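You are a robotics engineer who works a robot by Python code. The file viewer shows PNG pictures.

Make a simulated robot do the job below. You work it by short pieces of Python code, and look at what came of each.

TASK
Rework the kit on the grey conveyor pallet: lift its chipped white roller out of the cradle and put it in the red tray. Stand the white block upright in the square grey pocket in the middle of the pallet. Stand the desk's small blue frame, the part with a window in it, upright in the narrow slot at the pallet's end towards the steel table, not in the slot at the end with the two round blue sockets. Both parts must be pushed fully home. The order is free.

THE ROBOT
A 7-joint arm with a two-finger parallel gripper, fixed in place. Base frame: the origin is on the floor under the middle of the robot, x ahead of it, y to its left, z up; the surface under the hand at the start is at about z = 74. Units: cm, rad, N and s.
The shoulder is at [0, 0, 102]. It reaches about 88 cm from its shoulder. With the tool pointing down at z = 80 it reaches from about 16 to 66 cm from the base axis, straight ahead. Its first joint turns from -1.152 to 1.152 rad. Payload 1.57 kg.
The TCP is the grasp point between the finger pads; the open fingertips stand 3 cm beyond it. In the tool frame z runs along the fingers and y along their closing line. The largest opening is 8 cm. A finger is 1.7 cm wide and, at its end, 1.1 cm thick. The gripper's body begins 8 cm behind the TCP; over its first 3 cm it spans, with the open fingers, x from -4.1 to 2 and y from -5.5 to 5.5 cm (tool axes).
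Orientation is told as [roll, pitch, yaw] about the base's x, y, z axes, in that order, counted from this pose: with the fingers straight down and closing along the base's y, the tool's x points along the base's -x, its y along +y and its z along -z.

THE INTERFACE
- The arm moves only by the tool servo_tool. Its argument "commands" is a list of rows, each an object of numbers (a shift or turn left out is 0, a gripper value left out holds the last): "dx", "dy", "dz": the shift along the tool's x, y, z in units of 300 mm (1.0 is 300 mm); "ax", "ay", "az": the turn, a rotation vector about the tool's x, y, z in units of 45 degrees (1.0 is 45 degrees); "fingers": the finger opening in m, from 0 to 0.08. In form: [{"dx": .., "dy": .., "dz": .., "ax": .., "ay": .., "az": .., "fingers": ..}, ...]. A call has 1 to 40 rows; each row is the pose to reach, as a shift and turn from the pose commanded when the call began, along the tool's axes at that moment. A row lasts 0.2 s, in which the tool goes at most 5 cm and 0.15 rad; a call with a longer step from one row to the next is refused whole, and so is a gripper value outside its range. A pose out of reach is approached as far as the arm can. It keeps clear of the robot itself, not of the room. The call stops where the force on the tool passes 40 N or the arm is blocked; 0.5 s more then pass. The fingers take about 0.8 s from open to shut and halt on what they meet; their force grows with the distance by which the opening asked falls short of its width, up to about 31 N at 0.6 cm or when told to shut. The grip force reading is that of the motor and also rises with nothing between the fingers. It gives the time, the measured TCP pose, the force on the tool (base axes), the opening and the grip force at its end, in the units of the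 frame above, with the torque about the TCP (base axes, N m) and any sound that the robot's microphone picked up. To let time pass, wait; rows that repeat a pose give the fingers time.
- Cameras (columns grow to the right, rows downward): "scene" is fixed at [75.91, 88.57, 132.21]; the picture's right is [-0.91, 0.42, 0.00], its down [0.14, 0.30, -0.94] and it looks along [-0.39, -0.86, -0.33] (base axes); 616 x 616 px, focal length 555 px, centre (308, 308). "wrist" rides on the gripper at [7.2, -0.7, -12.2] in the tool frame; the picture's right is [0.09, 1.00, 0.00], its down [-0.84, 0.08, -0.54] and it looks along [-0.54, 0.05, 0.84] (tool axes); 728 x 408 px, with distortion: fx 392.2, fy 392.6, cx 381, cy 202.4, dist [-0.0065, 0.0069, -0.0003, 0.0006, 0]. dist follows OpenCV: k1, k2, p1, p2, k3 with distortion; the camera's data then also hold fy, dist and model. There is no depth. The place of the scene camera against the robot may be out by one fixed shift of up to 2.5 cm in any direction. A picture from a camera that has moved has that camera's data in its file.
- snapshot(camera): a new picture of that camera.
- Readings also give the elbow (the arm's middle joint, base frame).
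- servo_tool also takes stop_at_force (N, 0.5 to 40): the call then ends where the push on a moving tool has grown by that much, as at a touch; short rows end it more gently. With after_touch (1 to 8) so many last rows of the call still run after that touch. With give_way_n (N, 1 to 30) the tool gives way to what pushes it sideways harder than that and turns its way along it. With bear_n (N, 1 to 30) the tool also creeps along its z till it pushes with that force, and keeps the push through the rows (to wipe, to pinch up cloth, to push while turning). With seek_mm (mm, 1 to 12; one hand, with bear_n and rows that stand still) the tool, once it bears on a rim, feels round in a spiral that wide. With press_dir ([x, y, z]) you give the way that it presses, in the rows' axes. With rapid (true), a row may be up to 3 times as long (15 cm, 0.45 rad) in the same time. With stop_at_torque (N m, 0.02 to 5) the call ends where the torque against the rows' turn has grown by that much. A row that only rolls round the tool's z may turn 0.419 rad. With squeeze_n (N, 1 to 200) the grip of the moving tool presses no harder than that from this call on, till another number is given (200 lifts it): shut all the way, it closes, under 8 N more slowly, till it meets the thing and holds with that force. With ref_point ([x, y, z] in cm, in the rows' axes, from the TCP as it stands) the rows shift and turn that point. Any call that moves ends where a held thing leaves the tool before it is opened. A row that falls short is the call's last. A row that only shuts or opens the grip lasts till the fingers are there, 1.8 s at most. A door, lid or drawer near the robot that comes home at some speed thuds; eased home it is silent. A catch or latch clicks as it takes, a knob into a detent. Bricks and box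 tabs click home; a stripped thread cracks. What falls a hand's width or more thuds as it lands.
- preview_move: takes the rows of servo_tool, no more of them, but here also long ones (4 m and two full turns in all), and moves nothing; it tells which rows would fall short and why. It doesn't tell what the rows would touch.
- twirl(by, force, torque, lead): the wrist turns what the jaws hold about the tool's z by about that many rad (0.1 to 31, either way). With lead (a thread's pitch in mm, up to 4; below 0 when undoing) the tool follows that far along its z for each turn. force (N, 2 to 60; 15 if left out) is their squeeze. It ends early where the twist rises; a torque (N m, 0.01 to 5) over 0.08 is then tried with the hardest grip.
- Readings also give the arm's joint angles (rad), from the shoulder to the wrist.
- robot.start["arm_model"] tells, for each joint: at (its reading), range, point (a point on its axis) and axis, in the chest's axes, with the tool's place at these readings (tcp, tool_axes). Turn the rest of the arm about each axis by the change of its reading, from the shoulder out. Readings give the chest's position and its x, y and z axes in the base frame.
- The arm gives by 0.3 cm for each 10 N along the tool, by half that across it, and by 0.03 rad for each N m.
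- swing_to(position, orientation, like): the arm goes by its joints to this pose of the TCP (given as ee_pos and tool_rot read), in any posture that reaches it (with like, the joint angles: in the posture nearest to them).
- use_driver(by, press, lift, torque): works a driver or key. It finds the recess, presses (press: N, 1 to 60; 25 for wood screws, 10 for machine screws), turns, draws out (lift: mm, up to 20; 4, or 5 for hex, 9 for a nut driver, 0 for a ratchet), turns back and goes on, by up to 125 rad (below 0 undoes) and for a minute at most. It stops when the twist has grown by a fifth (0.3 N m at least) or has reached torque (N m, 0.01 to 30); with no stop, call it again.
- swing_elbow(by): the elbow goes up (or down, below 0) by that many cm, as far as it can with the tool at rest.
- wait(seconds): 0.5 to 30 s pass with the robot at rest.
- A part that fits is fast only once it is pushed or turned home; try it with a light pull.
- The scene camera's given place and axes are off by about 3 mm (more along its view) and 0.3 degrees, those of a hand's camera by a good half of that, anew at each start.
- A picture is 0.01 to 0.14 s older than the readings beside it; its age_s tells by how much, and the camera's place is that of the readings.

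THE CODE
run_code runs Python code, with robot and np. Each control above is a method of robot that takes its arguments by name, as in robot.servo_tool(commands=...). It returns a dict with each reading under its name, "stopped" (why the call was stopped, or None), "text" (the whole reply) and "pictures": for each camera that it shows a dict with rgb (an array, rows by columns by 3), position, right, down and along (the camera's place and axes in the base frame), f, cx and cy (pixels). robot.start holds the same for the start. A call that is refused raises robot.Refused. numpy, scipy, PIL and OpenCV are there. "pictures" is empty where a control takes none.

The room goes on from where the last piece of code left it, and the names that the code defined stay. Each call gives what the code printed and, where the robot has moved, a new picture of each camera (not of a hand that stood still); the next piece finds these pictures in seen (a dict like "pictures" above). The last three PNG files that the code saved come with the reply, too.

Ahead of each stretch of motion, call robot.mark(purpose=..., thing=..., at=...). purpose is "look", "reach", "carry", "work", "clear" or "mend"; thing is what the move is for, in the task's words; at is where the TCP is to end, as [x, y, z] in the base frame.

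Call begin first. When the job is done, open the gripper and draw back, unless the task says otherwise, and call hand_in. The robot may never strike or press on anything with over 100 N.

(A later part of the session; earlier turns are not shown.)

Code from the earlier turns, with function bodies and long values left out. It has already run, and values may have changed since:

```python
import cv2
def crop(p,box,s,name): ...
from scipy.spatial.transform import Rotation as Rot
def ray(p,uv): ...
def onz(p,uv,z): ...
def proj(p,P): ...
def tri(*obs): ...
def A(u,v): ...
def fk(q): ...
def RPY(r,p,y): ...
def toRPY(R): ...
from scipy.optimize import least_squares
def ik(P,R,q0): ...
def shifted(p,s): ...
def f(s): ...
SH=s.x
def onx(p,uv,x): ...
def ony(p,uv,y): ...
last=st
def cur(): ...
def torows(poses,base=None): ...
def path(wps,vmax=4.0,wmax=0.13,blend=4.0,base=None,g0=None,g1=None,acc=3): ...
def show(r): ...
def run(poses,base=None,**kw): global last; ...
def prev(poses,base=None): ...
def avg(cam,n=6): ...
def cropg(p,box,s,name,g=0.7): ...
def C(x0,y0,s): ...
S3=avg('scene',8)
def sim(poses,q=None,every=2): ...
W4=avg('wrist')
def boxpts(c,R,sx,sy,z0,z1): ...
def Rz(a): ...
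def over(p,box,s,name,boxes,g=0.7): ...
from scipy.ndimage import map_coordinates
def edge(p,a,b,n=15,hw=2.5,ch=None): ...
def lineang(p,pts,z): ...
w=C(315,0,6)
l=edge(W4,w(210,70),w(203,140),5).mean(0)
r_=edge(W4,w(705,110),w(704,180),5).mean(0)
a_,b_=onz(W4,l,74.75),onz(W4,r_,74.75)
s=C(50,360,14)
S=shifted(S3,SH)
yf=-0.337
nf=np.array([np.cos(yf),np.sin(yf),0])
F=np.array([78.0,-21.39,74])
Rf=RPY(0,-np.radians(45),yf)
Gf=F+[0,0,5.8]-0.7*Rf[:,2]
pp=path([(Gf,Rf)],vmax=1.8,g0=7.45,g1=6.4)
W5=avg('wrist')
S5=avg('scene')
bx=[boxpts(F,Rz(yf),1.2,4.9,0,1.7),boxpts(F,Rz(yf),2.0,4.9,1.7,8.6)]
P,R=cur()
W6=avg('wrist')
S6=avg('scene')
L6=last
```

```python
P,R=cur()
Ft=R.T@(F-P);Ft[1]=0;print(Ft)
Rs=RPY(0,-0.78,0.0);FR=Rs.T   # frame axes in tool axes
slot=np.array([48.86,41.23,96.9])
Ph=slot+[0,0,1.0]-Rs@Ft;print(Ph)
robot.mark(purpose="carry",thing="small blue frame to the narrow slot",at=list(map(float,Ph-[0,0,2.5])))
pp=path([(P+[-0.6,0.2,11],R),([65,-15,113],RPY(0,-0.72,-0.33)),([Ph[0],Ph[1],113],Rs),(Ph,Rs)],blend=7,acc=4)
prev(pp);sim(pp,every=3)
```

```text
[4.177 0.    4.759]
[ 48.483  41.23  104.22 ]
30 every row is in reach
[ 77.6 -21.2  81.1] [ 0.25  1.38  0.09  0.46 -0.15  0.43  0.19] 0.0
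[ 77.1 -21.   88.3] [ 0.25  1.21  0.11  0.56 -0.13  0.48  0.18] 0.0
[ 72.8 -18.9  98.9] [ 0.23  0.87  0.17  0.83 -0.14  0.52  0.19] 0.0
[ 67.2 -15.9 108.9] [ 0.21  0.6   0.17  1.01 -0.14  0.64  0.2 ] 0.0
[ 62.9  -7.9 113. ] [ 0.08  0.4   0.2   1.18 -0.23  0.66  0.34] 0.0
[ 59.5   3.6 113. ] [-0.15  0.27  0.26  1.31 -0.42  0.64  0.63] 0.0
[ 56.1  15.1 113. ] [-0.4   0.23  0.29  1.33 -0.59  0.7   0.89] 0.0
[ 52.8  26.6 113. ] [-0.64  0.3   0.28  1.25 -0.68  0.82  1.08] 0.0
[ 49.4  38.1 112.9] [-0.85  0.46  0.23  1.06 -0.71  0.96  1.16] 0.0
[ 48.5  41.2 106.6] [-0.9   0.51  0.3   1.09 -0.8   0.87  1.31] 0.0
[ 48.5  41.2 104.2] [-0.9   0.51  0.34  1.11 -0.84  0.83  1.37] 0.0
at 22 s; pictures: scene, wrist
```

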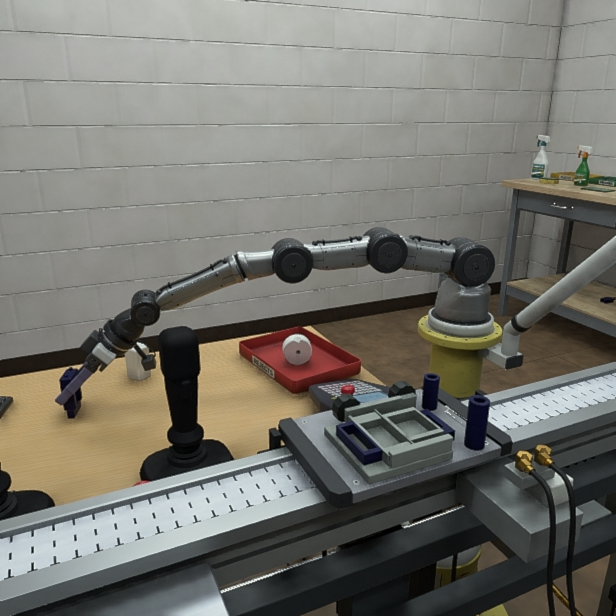

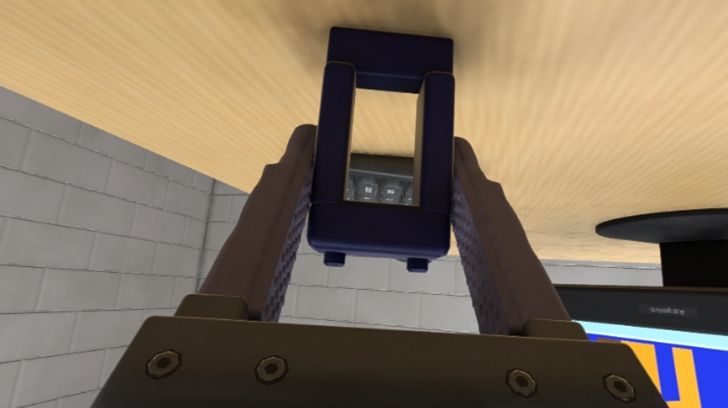

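```python
run(pp)
W7=avg('wrist');S7=avg('scene');L7=last
def fboxes():
    P,R=cur();c=P+R@Ft;print('foot',c,Rot.from_matrix(R@FR).as_euler('xyz'))
    return [boxpts(c,R@FR,1.25,5,0,1.7),boxpts(c,R@FR,2.0,5,1.7,8.6),boxpts(slot,np.eye(3),1.6,5.25,0,0)[:4],boxpts(np.array([41.65,41.23,96.9]),np.eye(3),4.1,4.7,0,0)[:4]]
over(W7,(270,0,500,290),4,'b.png',fboxes(),0.55)
over(shifted(S7,SH),(315,345,455,480),8,'c.png',fboxes(),0.55)
```

```text
t: 28.8
ee_pos: [48.49, 41.17, 103.9]
tool_rot: [-0.001, -0.785, -0.005]
force: [-0.8, -0.7, 0.8]
torque: [0.02, 0.0, 0.01]
finger_gap: 4.97
grasp_force: 31.2
joint angles: [-0.899, 0.492, 0.389, 1.072, -0.841, 0.838, 1.375]
elbow: [15.63, 19.29, 127.89]
joints allow a turn about the tool's z of: [1.745, -4.363]
 
foot [48.899 41.163 97.582] [-0.001 -0.005 -0.006]
foot [48.899 41.163 97.582] [-0.001 -0.005 -0.006]
at 29 s; pictures: scene, wrist, b.png, c.png
```

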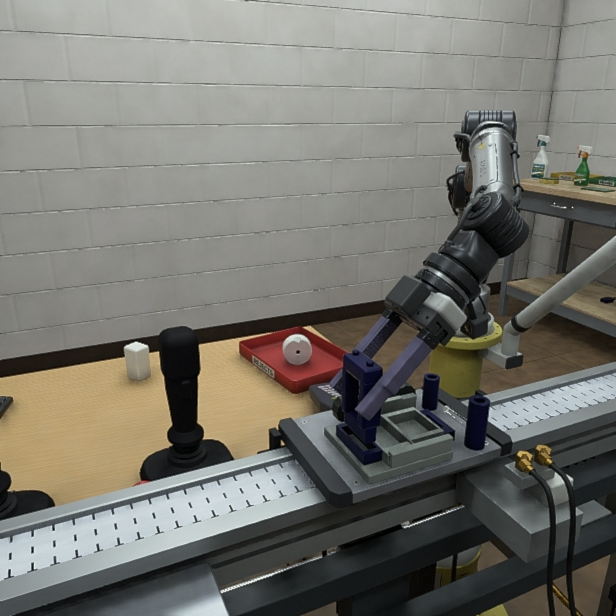

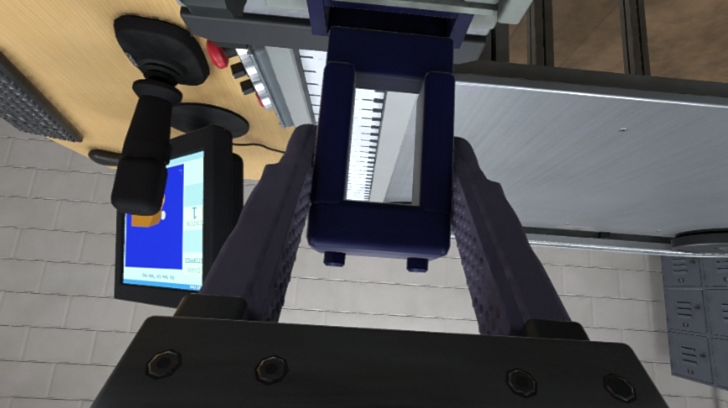

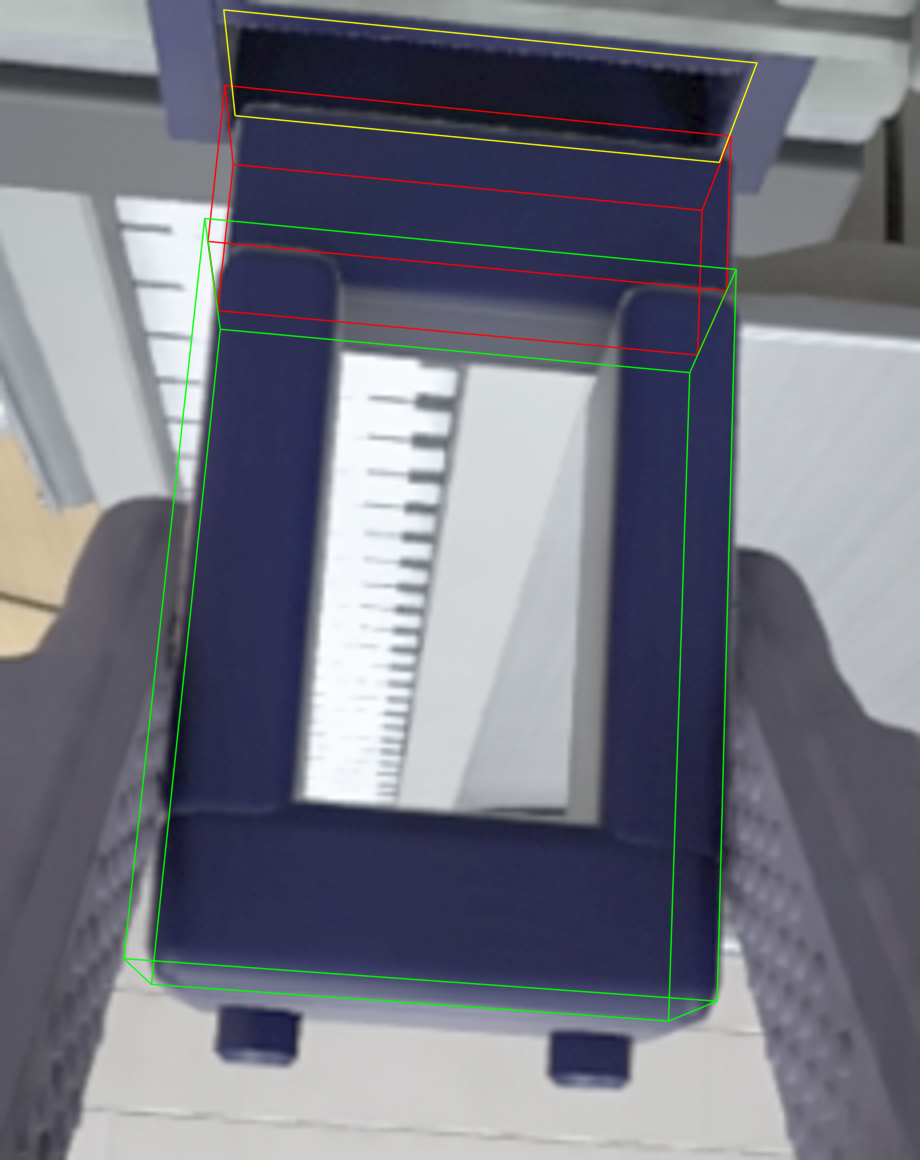

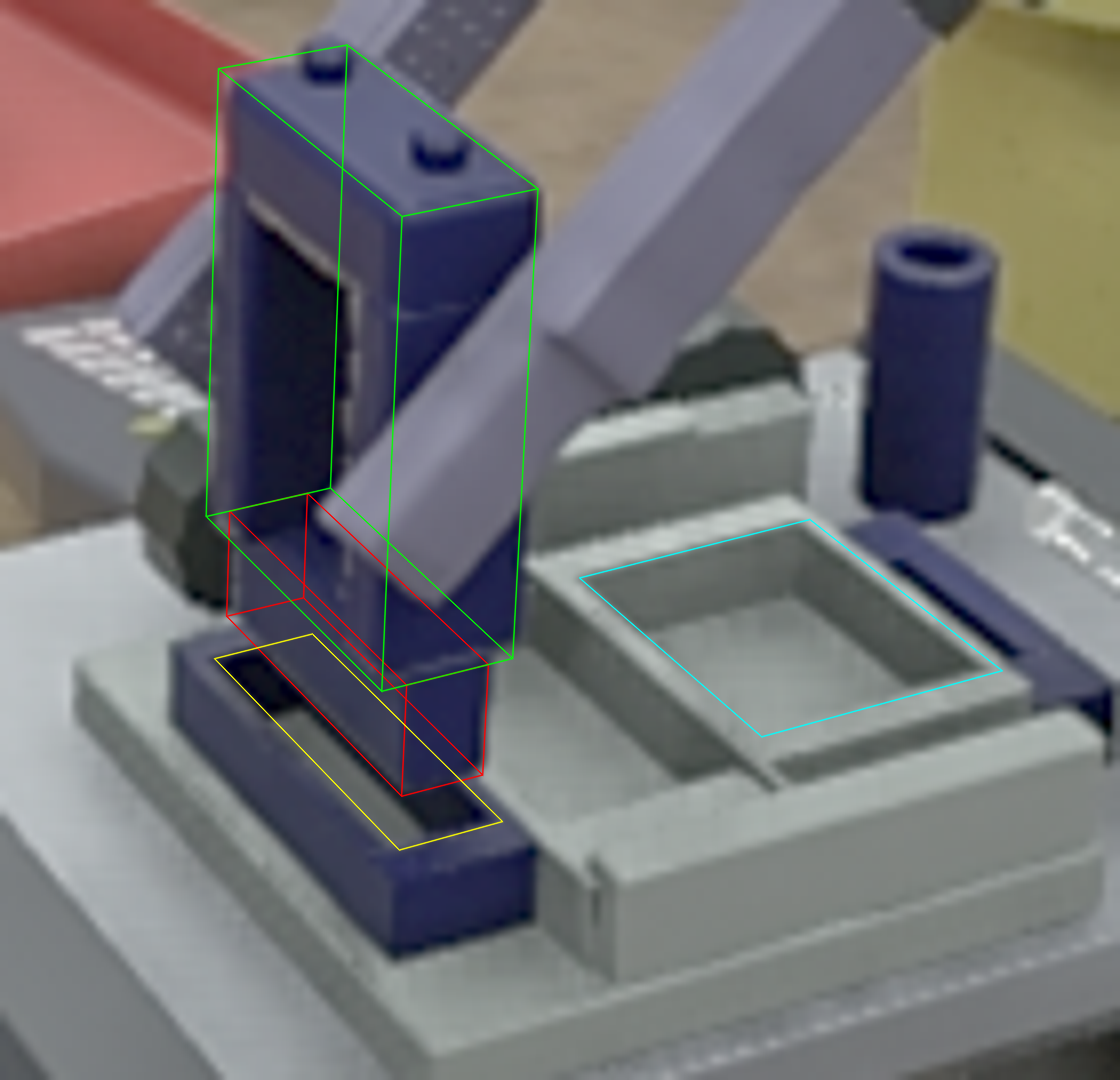

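```python
cropg(W7,(300,0,485,80),8,'a.png',0.5)
cropg(S7,(330,410,395,472),18,'b.png',0.5)
```

```text
at 29 s; pictures: a.png, b.png
```

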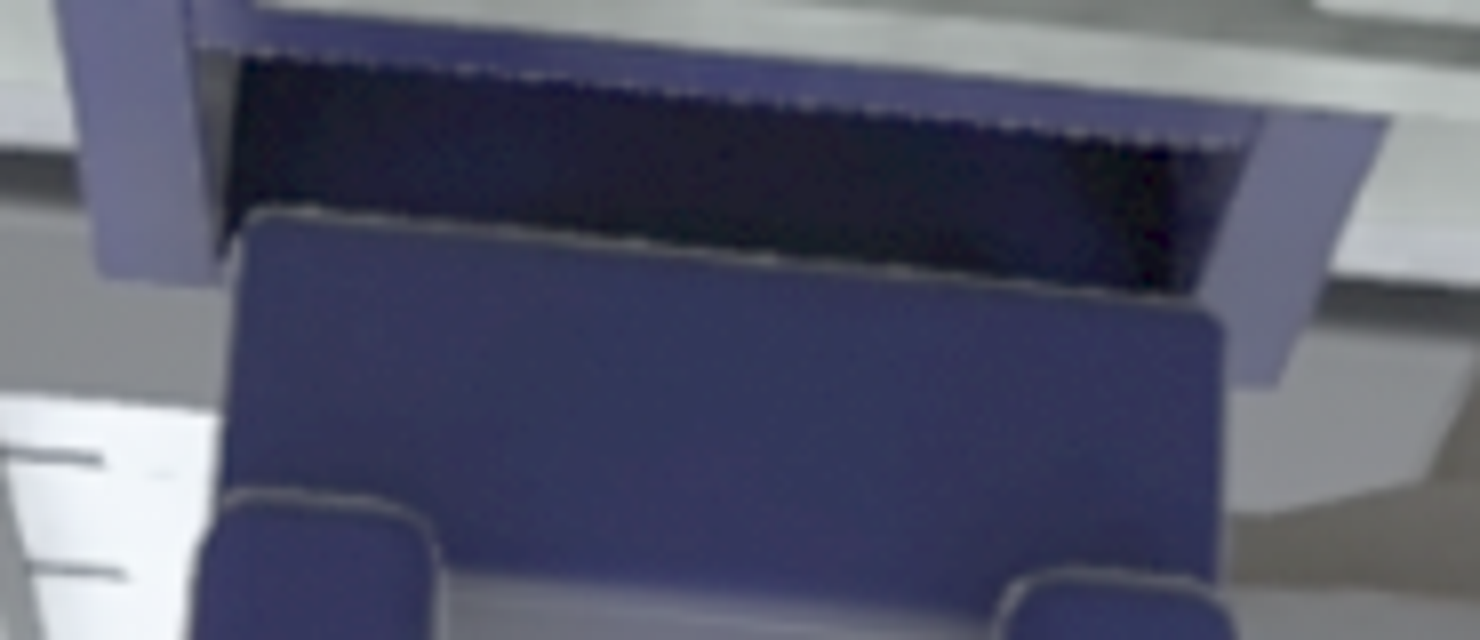

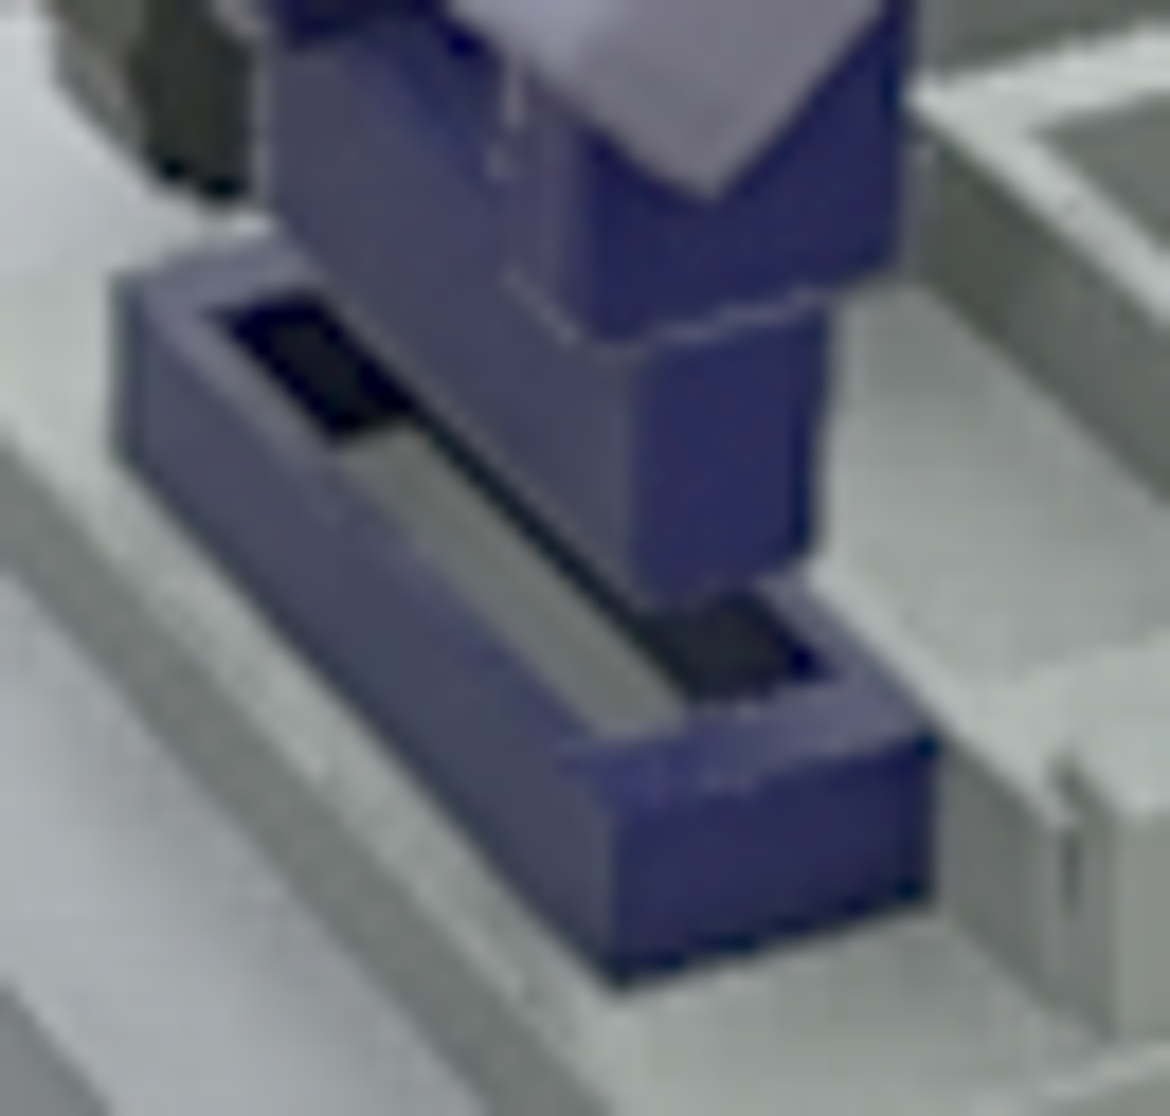

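```python
w=C(300,0,8);s=C(330,410,18);S=shifted(S7,SH)
a=tri((W7,w(1250,150)),(S,s(838,675)));b=tri((W7,w(1226,305)),(S,s(818,565)));print('slot -x+y',a,'foot -x+y',b)
print('slot -x-y',onz(W7,w(193,46),a[0][2]),'foot',onz(W7,w(243,203),b[0][2]))
print('slot -x+y',onz(W7,w(1250,150),a[0][2]),'foot',onz(W7,w(1226,305),b[0][2]))
print('slot +x+y',ony(S,s(608,745),a[0][1]),ony(S,s(838,675),a[0][1]),'foot',ony(S,s(628,615),b[0][1]),ony(S,s(818,565),b[0][1]))
```

```text
slot -x+y (array([48.2 , 43.79, 96.93]), [0.02, 0.02]) foot -x+y (array([48.34, 43.73, 97.7 ]), [0.03, 0.03])
slot -x-y [48.218 38.524 96.93 ] foot [48.316 38.835 97.7  ]
slot -x+y [48.212 43.774 96.93 ] foot [48.367 43.711 97.7  ]
slot +x+y [49.761 43.79  96.866] [48.18  43.79  96.912] foot [49.622 43.73  97.686] [48.318 43.73  97.676]
at 29 s; pictures: none, as the robot has not moved
```

```python
P,R=cur()
run([(P+[0,-0.11,-d],R,None) for d in np.arange(0.2,3.01,0.2)],stop_at_force=8)
W8=avg('wrist');S8=avg('scene');L8=last
fboxes()
cropg(W8,(300,0,485,100),7,'a.png',0.5)
cropg(S8,(330,410,395,472),14,'b.png',0.5)
```

```text
t: 32.4
ee_pos: [48.41, 41.06, 102.02]
tool_rot: [-0.003, -0.79, -0.002]
force: [-0.2, -0.2, 1.3]
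torque: [-0.04, 0.03, 0.0]
finger_gap: 4.97
grasp_force: 30.5
joint angles: [-0.899, 0.492, 0.429, 1.089, -0.888, 0.801, 1.436]
elbow: [15.7, 19.85, 127.21]
joints allow a turn about the tool's z of: [1.745, -4.363]
 
stopped in row 15: the force on the tool changed by as much as was asked; the commanded pose now lies on the row's line, as far along as the tool got
foot [48.851 41.045 95.704] [-0.002 -0.01  -0.004]
at 32 s; pictures: scene, wrist, a.png, b.png
```

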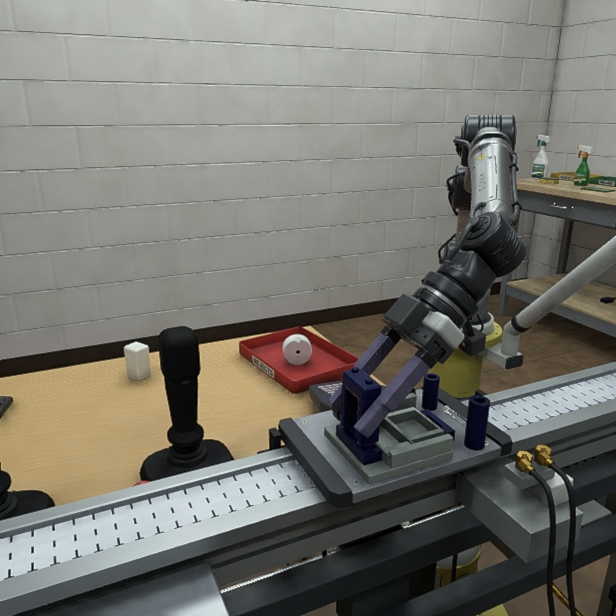

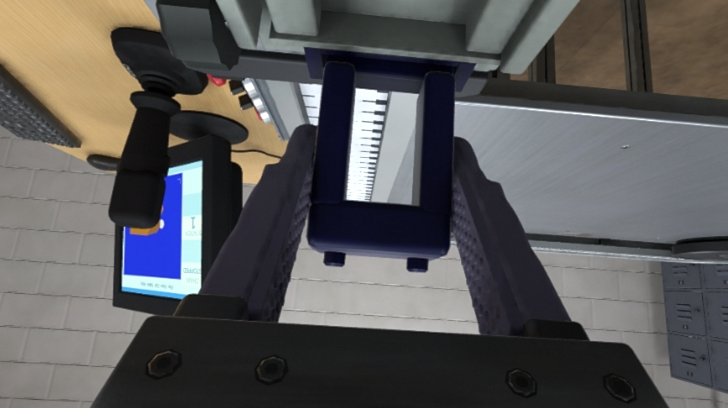

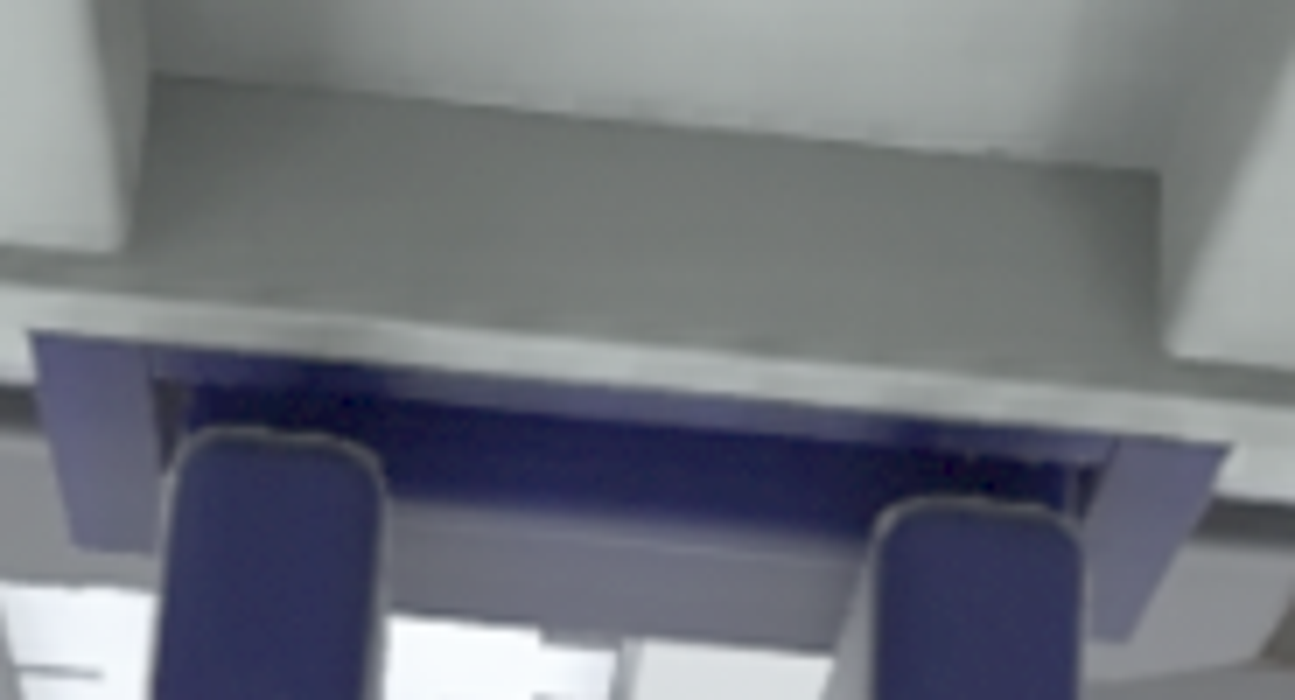

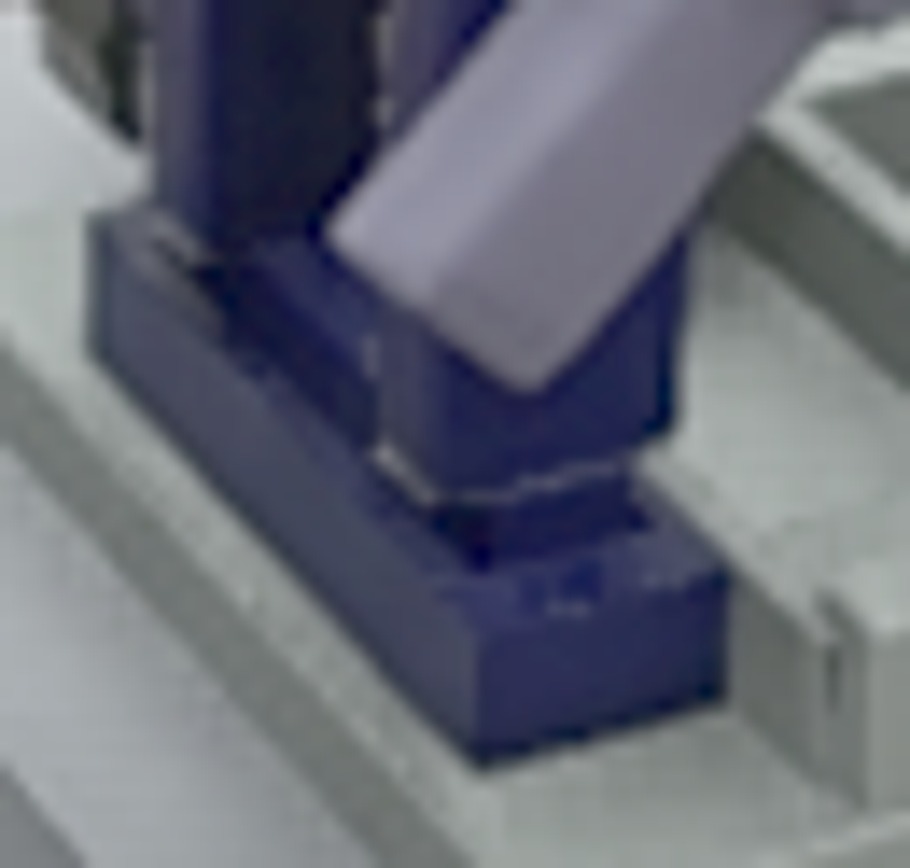

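```python
P,R=cur()
robot.mark(purpose="work",thing="small blue frame: push fully home",at=[48.45,41.06,101.6])
run([(P+[0.06*d,0,-d],R,None) for d in np.arange(0.12,1.45,0.12)],stop_at_force=25)
W9=avg('wrist');S9=avg('scene');L9=last
fboxes()
cropg(W9,(300,0,485,100),7,'a.png',0.5)
cropg(S9,(330,410,395,472),14,'b.png',0.5)
```

```text
t: 35.1
ee_pos: [48.58, 41.21, 101.86]
tool_rot: [-0.002, -0.792, -0.002]
force: [-2.4, -2.9, 19.1]
torque: [-0.41, 0.12, -0.03]
finger_gap: 4.97
grasp_force: 31.0
joint angles: [-0.899, 0.494, 0.429, 1.084, -0.894, 0.801, 1.44]
elbow: [15.68, 19.96, 126.9]
joints allow a turn about the tool's z of: [1.571, -4.538]
 
foot [49.033 41.2   95.545] [-0.001 -0.012 -0.003]
at 35 s; pictures: scene, wrist, a.png, b.png
```

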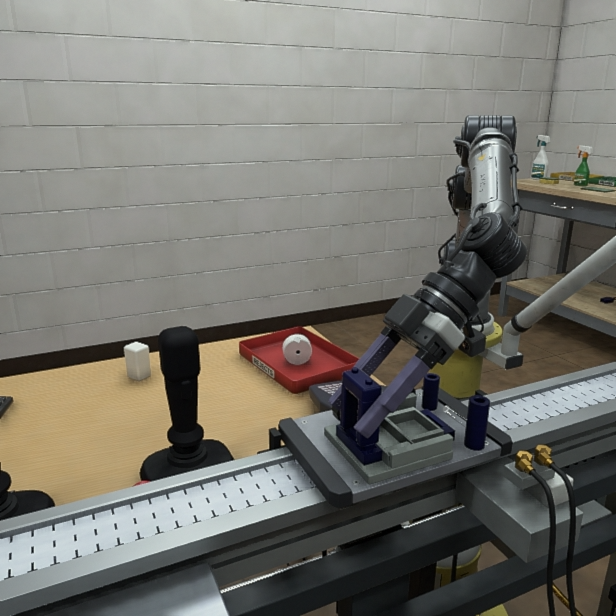

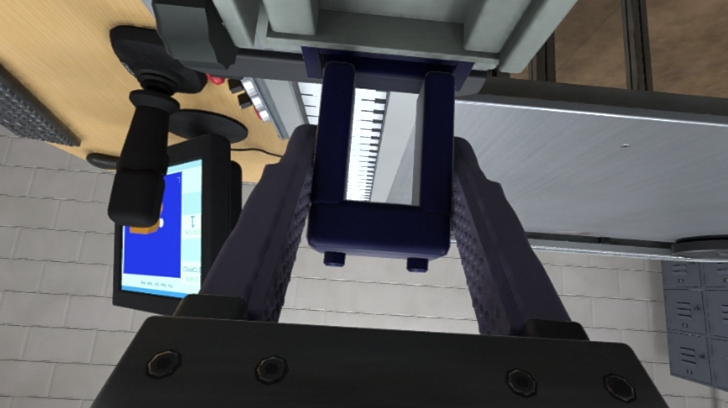

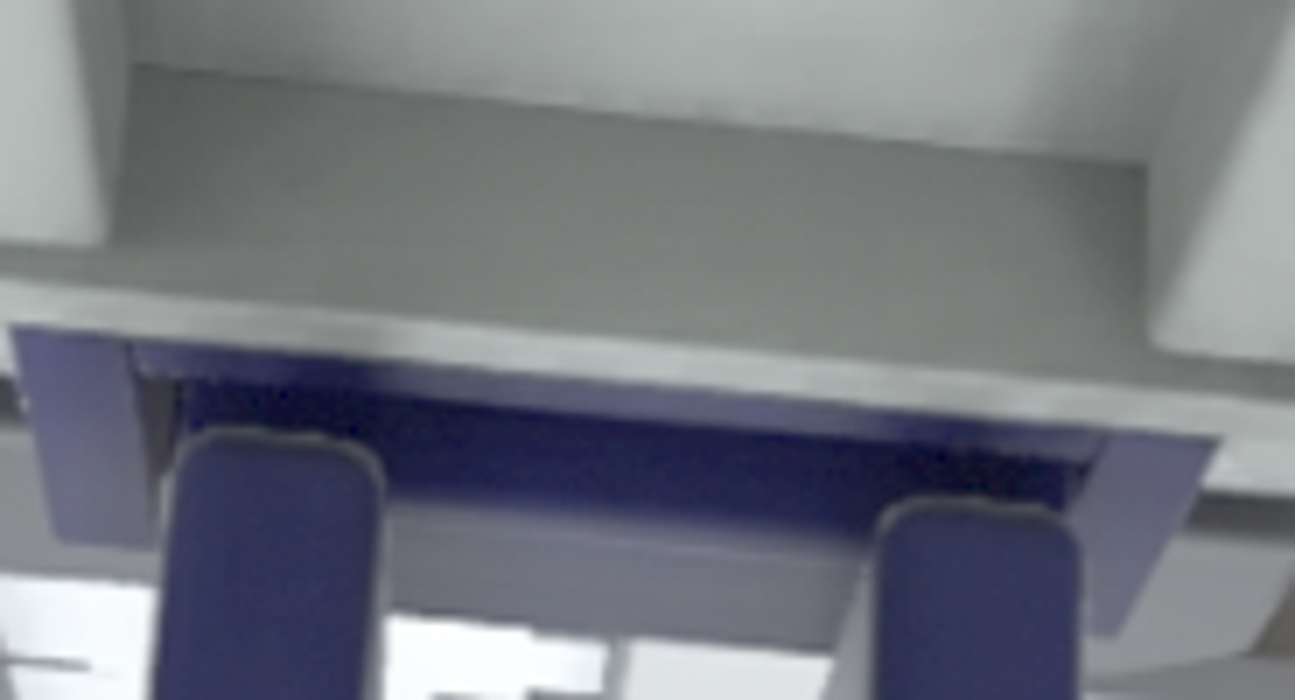

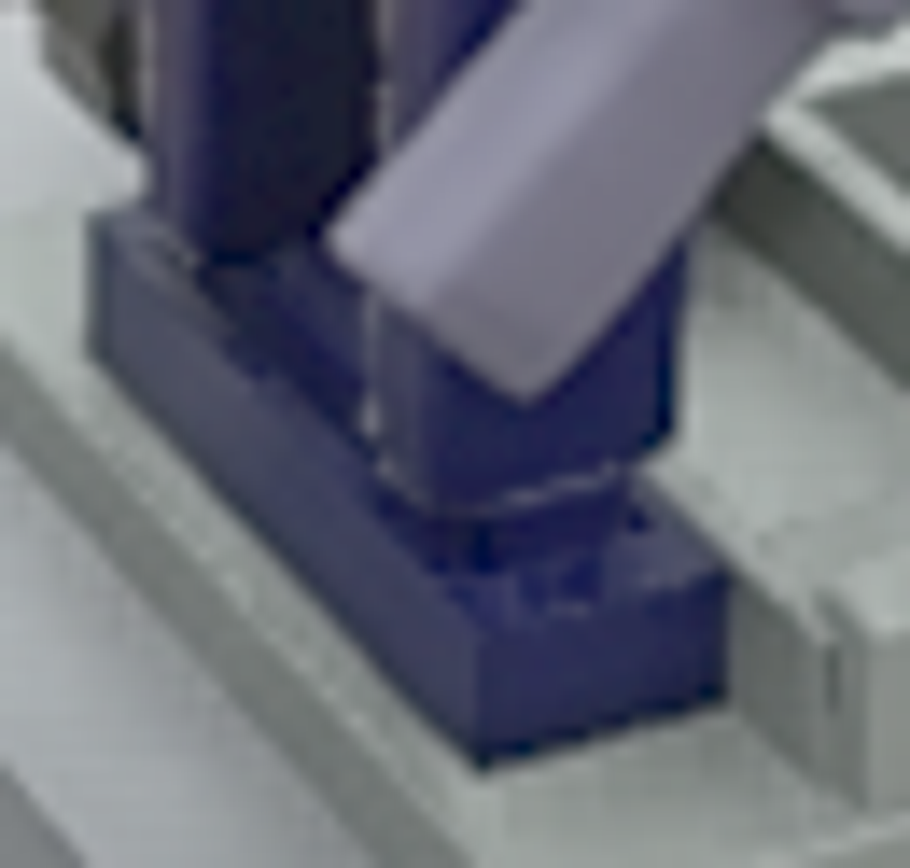

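```python
def shift(pa,pb,box,guess=(0,0),mask=None):
    x0,y0,x1,y1=box;yy,xx=np.mgrid[y0:y1,x0:x1]
    a=cv2.GaussianBlur(pa['rgb'].astype(float),(0,0),0.7);b=cv2.GaussianBlur(pb['rgb'].astype(float),(0,0),0.7)
    def f(t):
        return np.concatenate([(map_coordinates(b[...,c],[yy+t[1],xx+t[0]],order=1)*t[2]-a[y0:y1,x0:x1,c]).ravel() for c in range(3)])
    return least_squares(f,[guess[0]+.01,guess[1]+.01,1],loss='soft_l1',f_scale=4,diff_step=None).x
print(shift(S7,S9,(354,353,378,372),(-1,17)),shift(S8,S9,(353,370,377,389),(0,.5)))
for n,p,l in [('6',W6,L6),('7',W7,L7),('8',W8,L8),('9',W9,L9)]:
    Rr_=RPY(*l['tool_rot']);print(n,l['ee_pos'],p['position'],Rr_.T@(p['position']-np.array(l['ee_pos'])),fk(l['joint angles'])[0])
print(proj(S,[[49,41.2,106.3],[49,41.2,104.3]]))
bb=[boxpts(np.array([48.93,41.17,96.92]),np.eye(3),1.6,5.25,-1.2,0),boxpts(np.array([48.93,41.17,96.92]),np.eye(3),2.2,6.5,-1.2,0),boxpts(np.array([41.65,41.1,96.92]),np.eye(3),4.1,4.7,-1.2,0)]
over(shifted(S3,SH),(330,400,450,472),11,'a.png',bb,0.6)
cropg(S3,(330,410,395,472),18,'b.png',0.5)
cropg(S9,(330,410,395,472),18,'c.png',0.5)
```

```text
[-1.457 18.143  0.987] [0.074 0.514 0.988]
6 [77.67, -21.19, 80.32] [ 64.34 -17.38  83.95] [  7.289  -0.792 -12.314] [ 77.515 -21.207  80.195]
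7 [48.49, 41.17, 103.9] [ 34.7   40.64 107.6 ] [  7.138  -0.611 -12.362] [ 48.449  41.288 103.978]
8 [48.41, 41.06, 102.02] [ 34.74  40.5  105.53] [  7.127  -0.624 -12.178] [ 48.433  41.16  101.817]
9 [48.58, 41.21, 101.86] [ 34.69  40.6  105.49] [  7.172  -0.663 -12.434] [ 48.578  41.246 101.946]
[[360.17  359.703]
 [359.584 376.799]]
at 35 s; pictures: a.png, b.png, c.png
```

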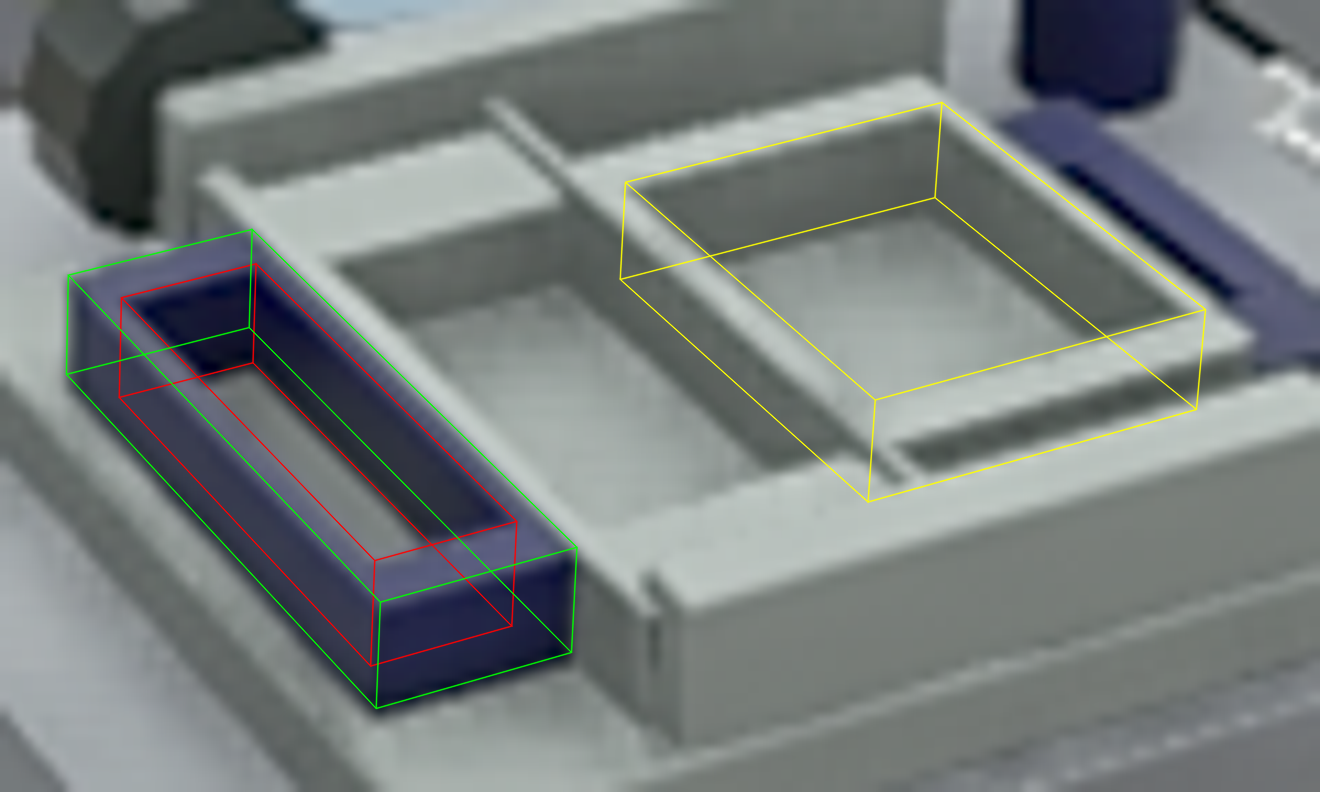

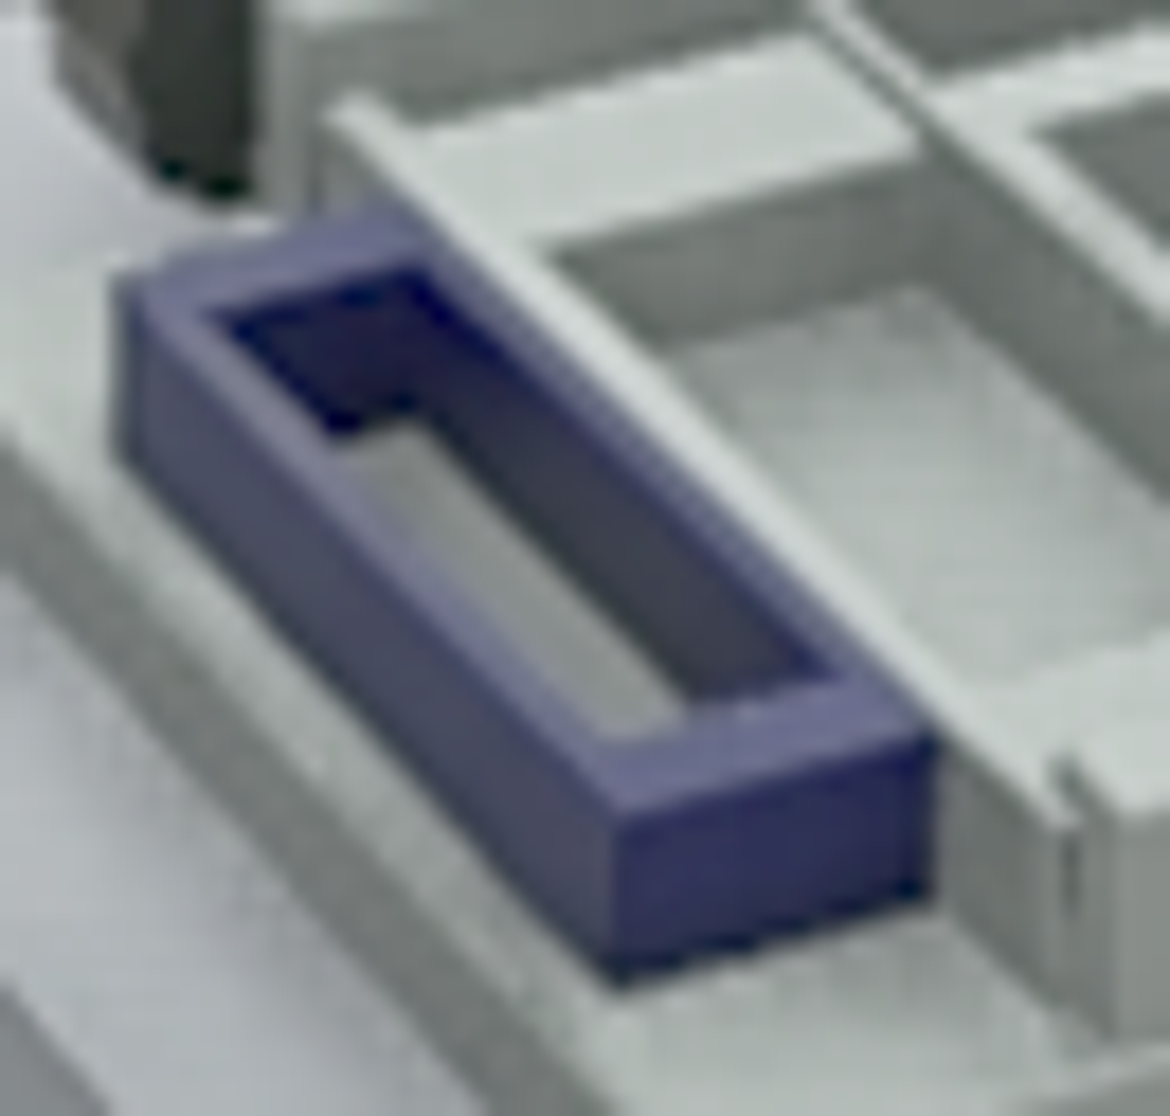

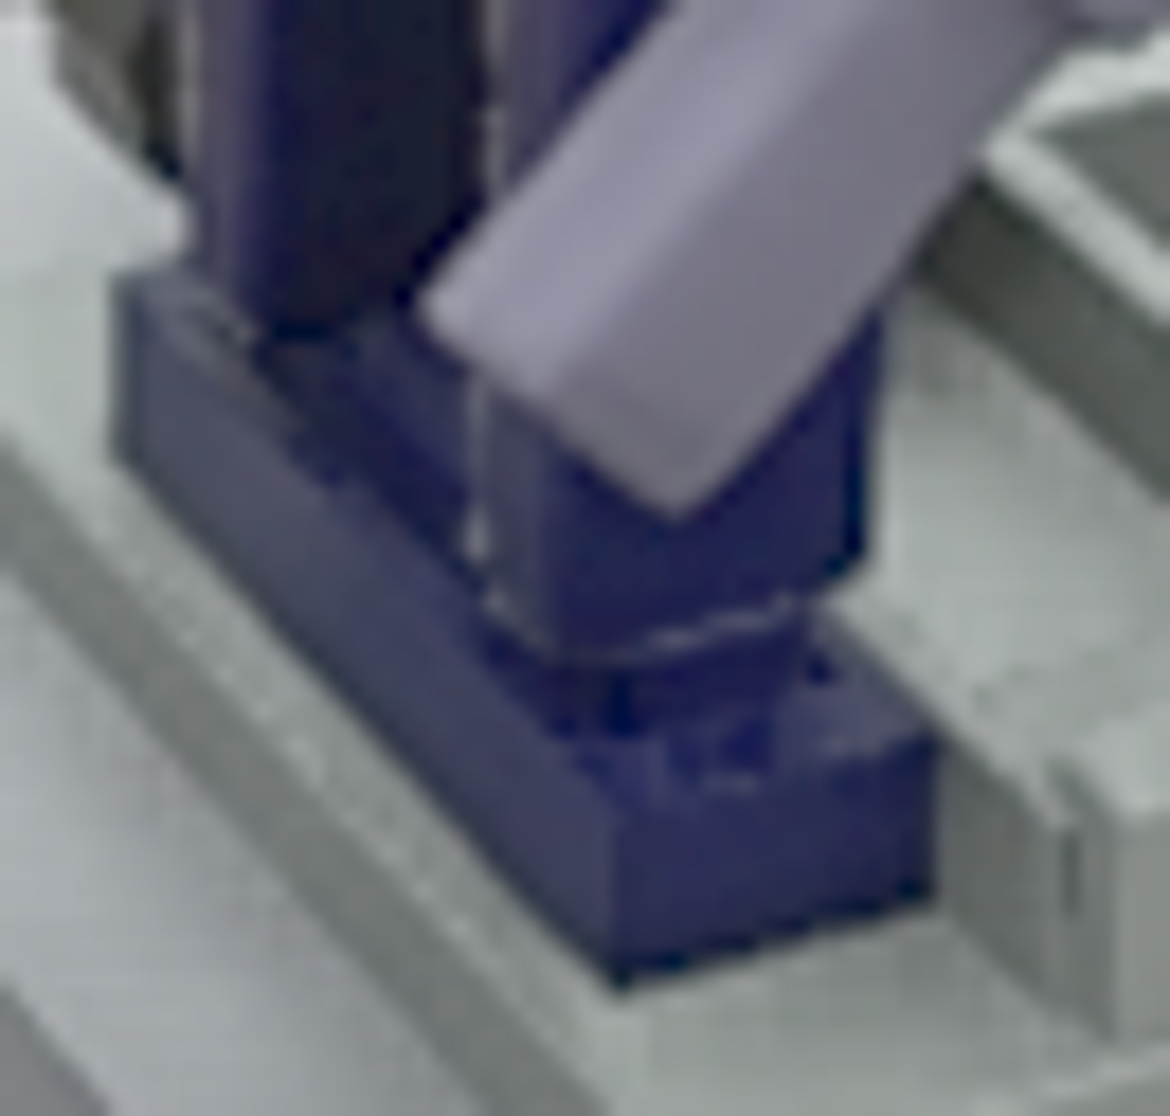

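```python
P,R=cur()
run([(P+[-0.05*d,-0.15*d,-d],R,None) for d in (0.25,0.5,0.7)],stop_at_force=12)
print(last['pictures']['wrist']['position'] if last['pictures'] else None)
```

```text
t: 36.0
ee_pos: [48.62, 41.22, 101.83]
tool_rot: [0.008, -0.799, -0.007]
force: [-3.9, -1.1, 25.6]
torque: [-0.47, 0.2, -0.1]
finger_gap: 4.97
grasp_force: 30.8
joint angles: [-0.899, 0.489, 0.436, 1.087, -0.906, 0.791, 1.456]
elbow: [15.87, 19.93, 126.87]
joints allow a turn about the tool's z of: [1.571, -4.538]
 
None
at 36 s; pictures: scene, wrist
```

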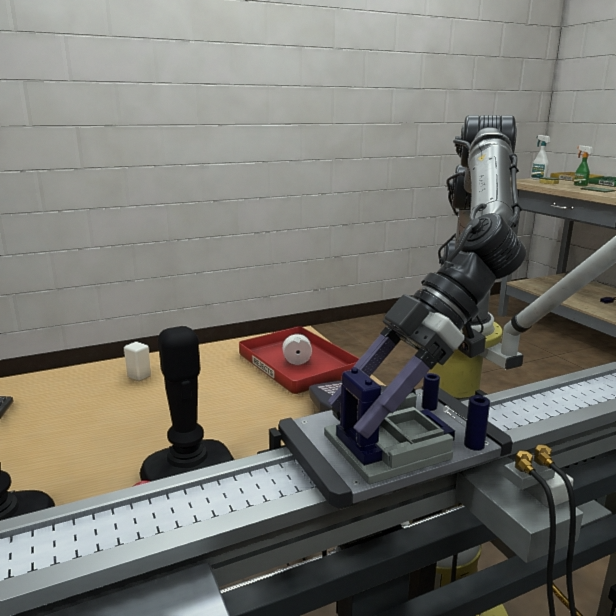

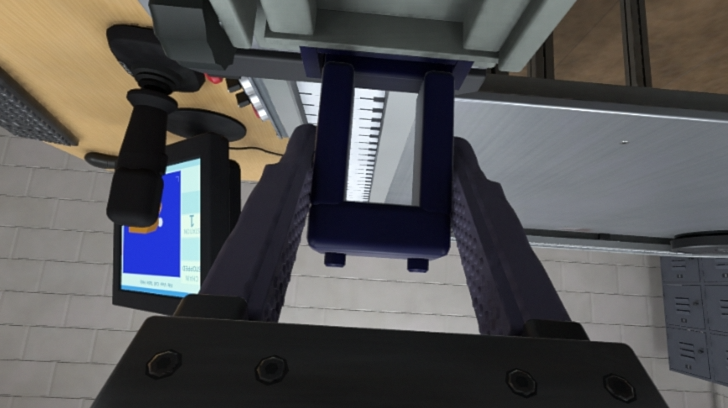

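```python
W10=avg('wrist');S10=avg('scene');print(W10['position'],shift(S9,S10,(353,370,377,389)))
P,R=cur()
robot.mark(purpose="work",thing="small blue frame: light pull to check the fit",at=[48.5,41.15,102.1])
run([(P+[-0.02*d,0.04*d,d],R,None) for d in (0.8,1.5,2.0,2.25,2.45,2.45,2.45)])
W11=avg('wrist');S11=avg('scene');print(W11['position'],shift(S9,S11,(353,370,377,389)))
cropg(S11,(330,410,395,472),18,'c.png',0.5)
```

```text
[ 34.78  40.61 105.35] [-0.204  0.172  0.991]
t: 37.5
ee_pos: [48.51, 41.18, 102.27]
tool_rot: [0.0, -0.789, -0.003]
force: [1.6, 0.3, -1.4]
mean force: [2.55, -0.38, -1.57]
torque: [0.02, -0.16, 0.04]
finger_gap: 4.97
grasp_force: 31.3
joint angles: [-0.897, 0.489, 0.426, 1.086, -0.88, 0.803, 1.426]
elbow: [15.56, 19.55, 127.44]
joints allow a turn about the tool's z of: [1.745, -4.363]
 
[ 34.75  40.51 105.81] [ 0.114 -3.155  1.015]
at 38 s; pictures: scene, wrist, c.png
```

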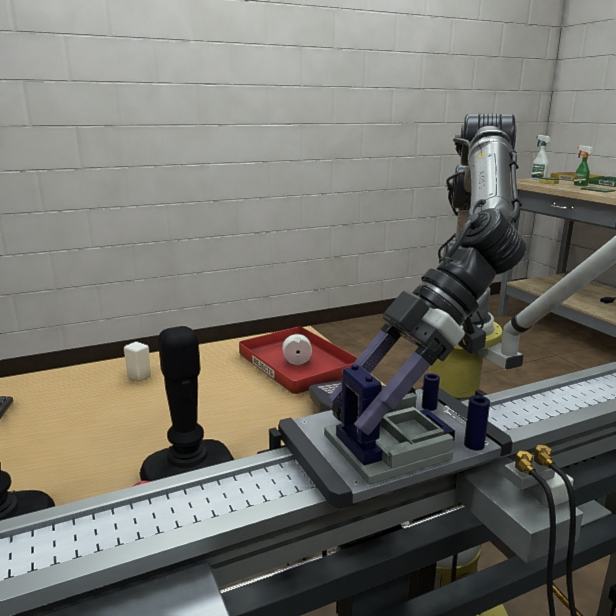

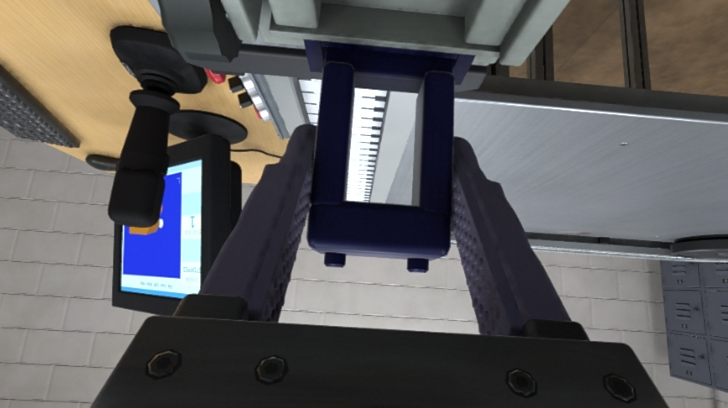

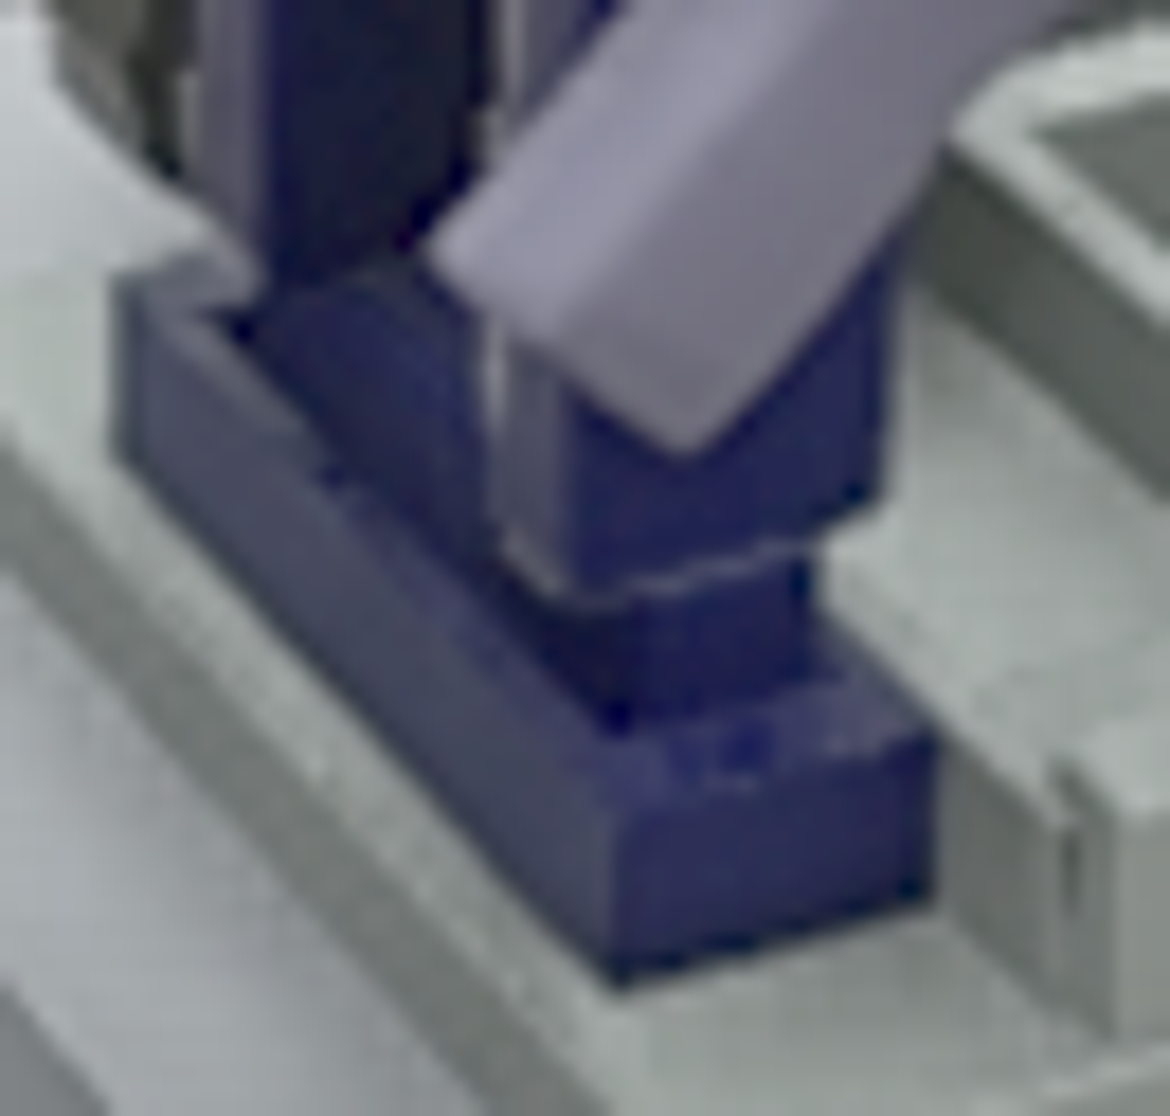

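```python
P,R=cur()
robot.mark(purpose="work",thing="small blue frame: lift clear and press home again",at=[48.5,41.15,101.85])
ps=[(P+[0.04,0,d],R,None) for d in (0.4,0.8,1.15,1.15,0.8,0.4,0.0,-0.35)]
ps+=[(P+[0.04-0.02*d,-0.08*d,-0.35-d],R,None) for d in np.arange(0.3,3.01,0.3)]
run(ps,stop_at_force=30)
W12=avg('wrist');S12=avg('scene');print(W12['position'],shift(S9,S12,(353,370,377,389)),shift(W9,W12,(320,215,440,275)))
cropg(S12,(330,410,395,472),18,'c.png',0.5)
```

```text
t: 41.5
ee_pos: [48.51, 41.45, 101.82]
tool_rot: [0.009, -0.793, -0.008]
force: [0.2, 0.0, 1.6]
torque: [0.04, -0.07, -0.01]
finger_gap: 4.97
grasp_force: 30.8
joint angles: [-0.899, 0.487, 0.44, 1.082, -0.894, 0.796, 1.445]
elbow: [15.39, 19.58, 127.01]
joints allow a turn about the tool's z of: [1.745, -4.363]
 
stopped in row 17: the force on the tool changed by as much as was asked; the commanded pose now lies on the row's line, as far along as the tool got
[ 34.59  40.54 105.42] [0.417 0.082 1.005] [0.591 0.817 1.027]
at 41 s; pictures: scene, wrist, c.png
```

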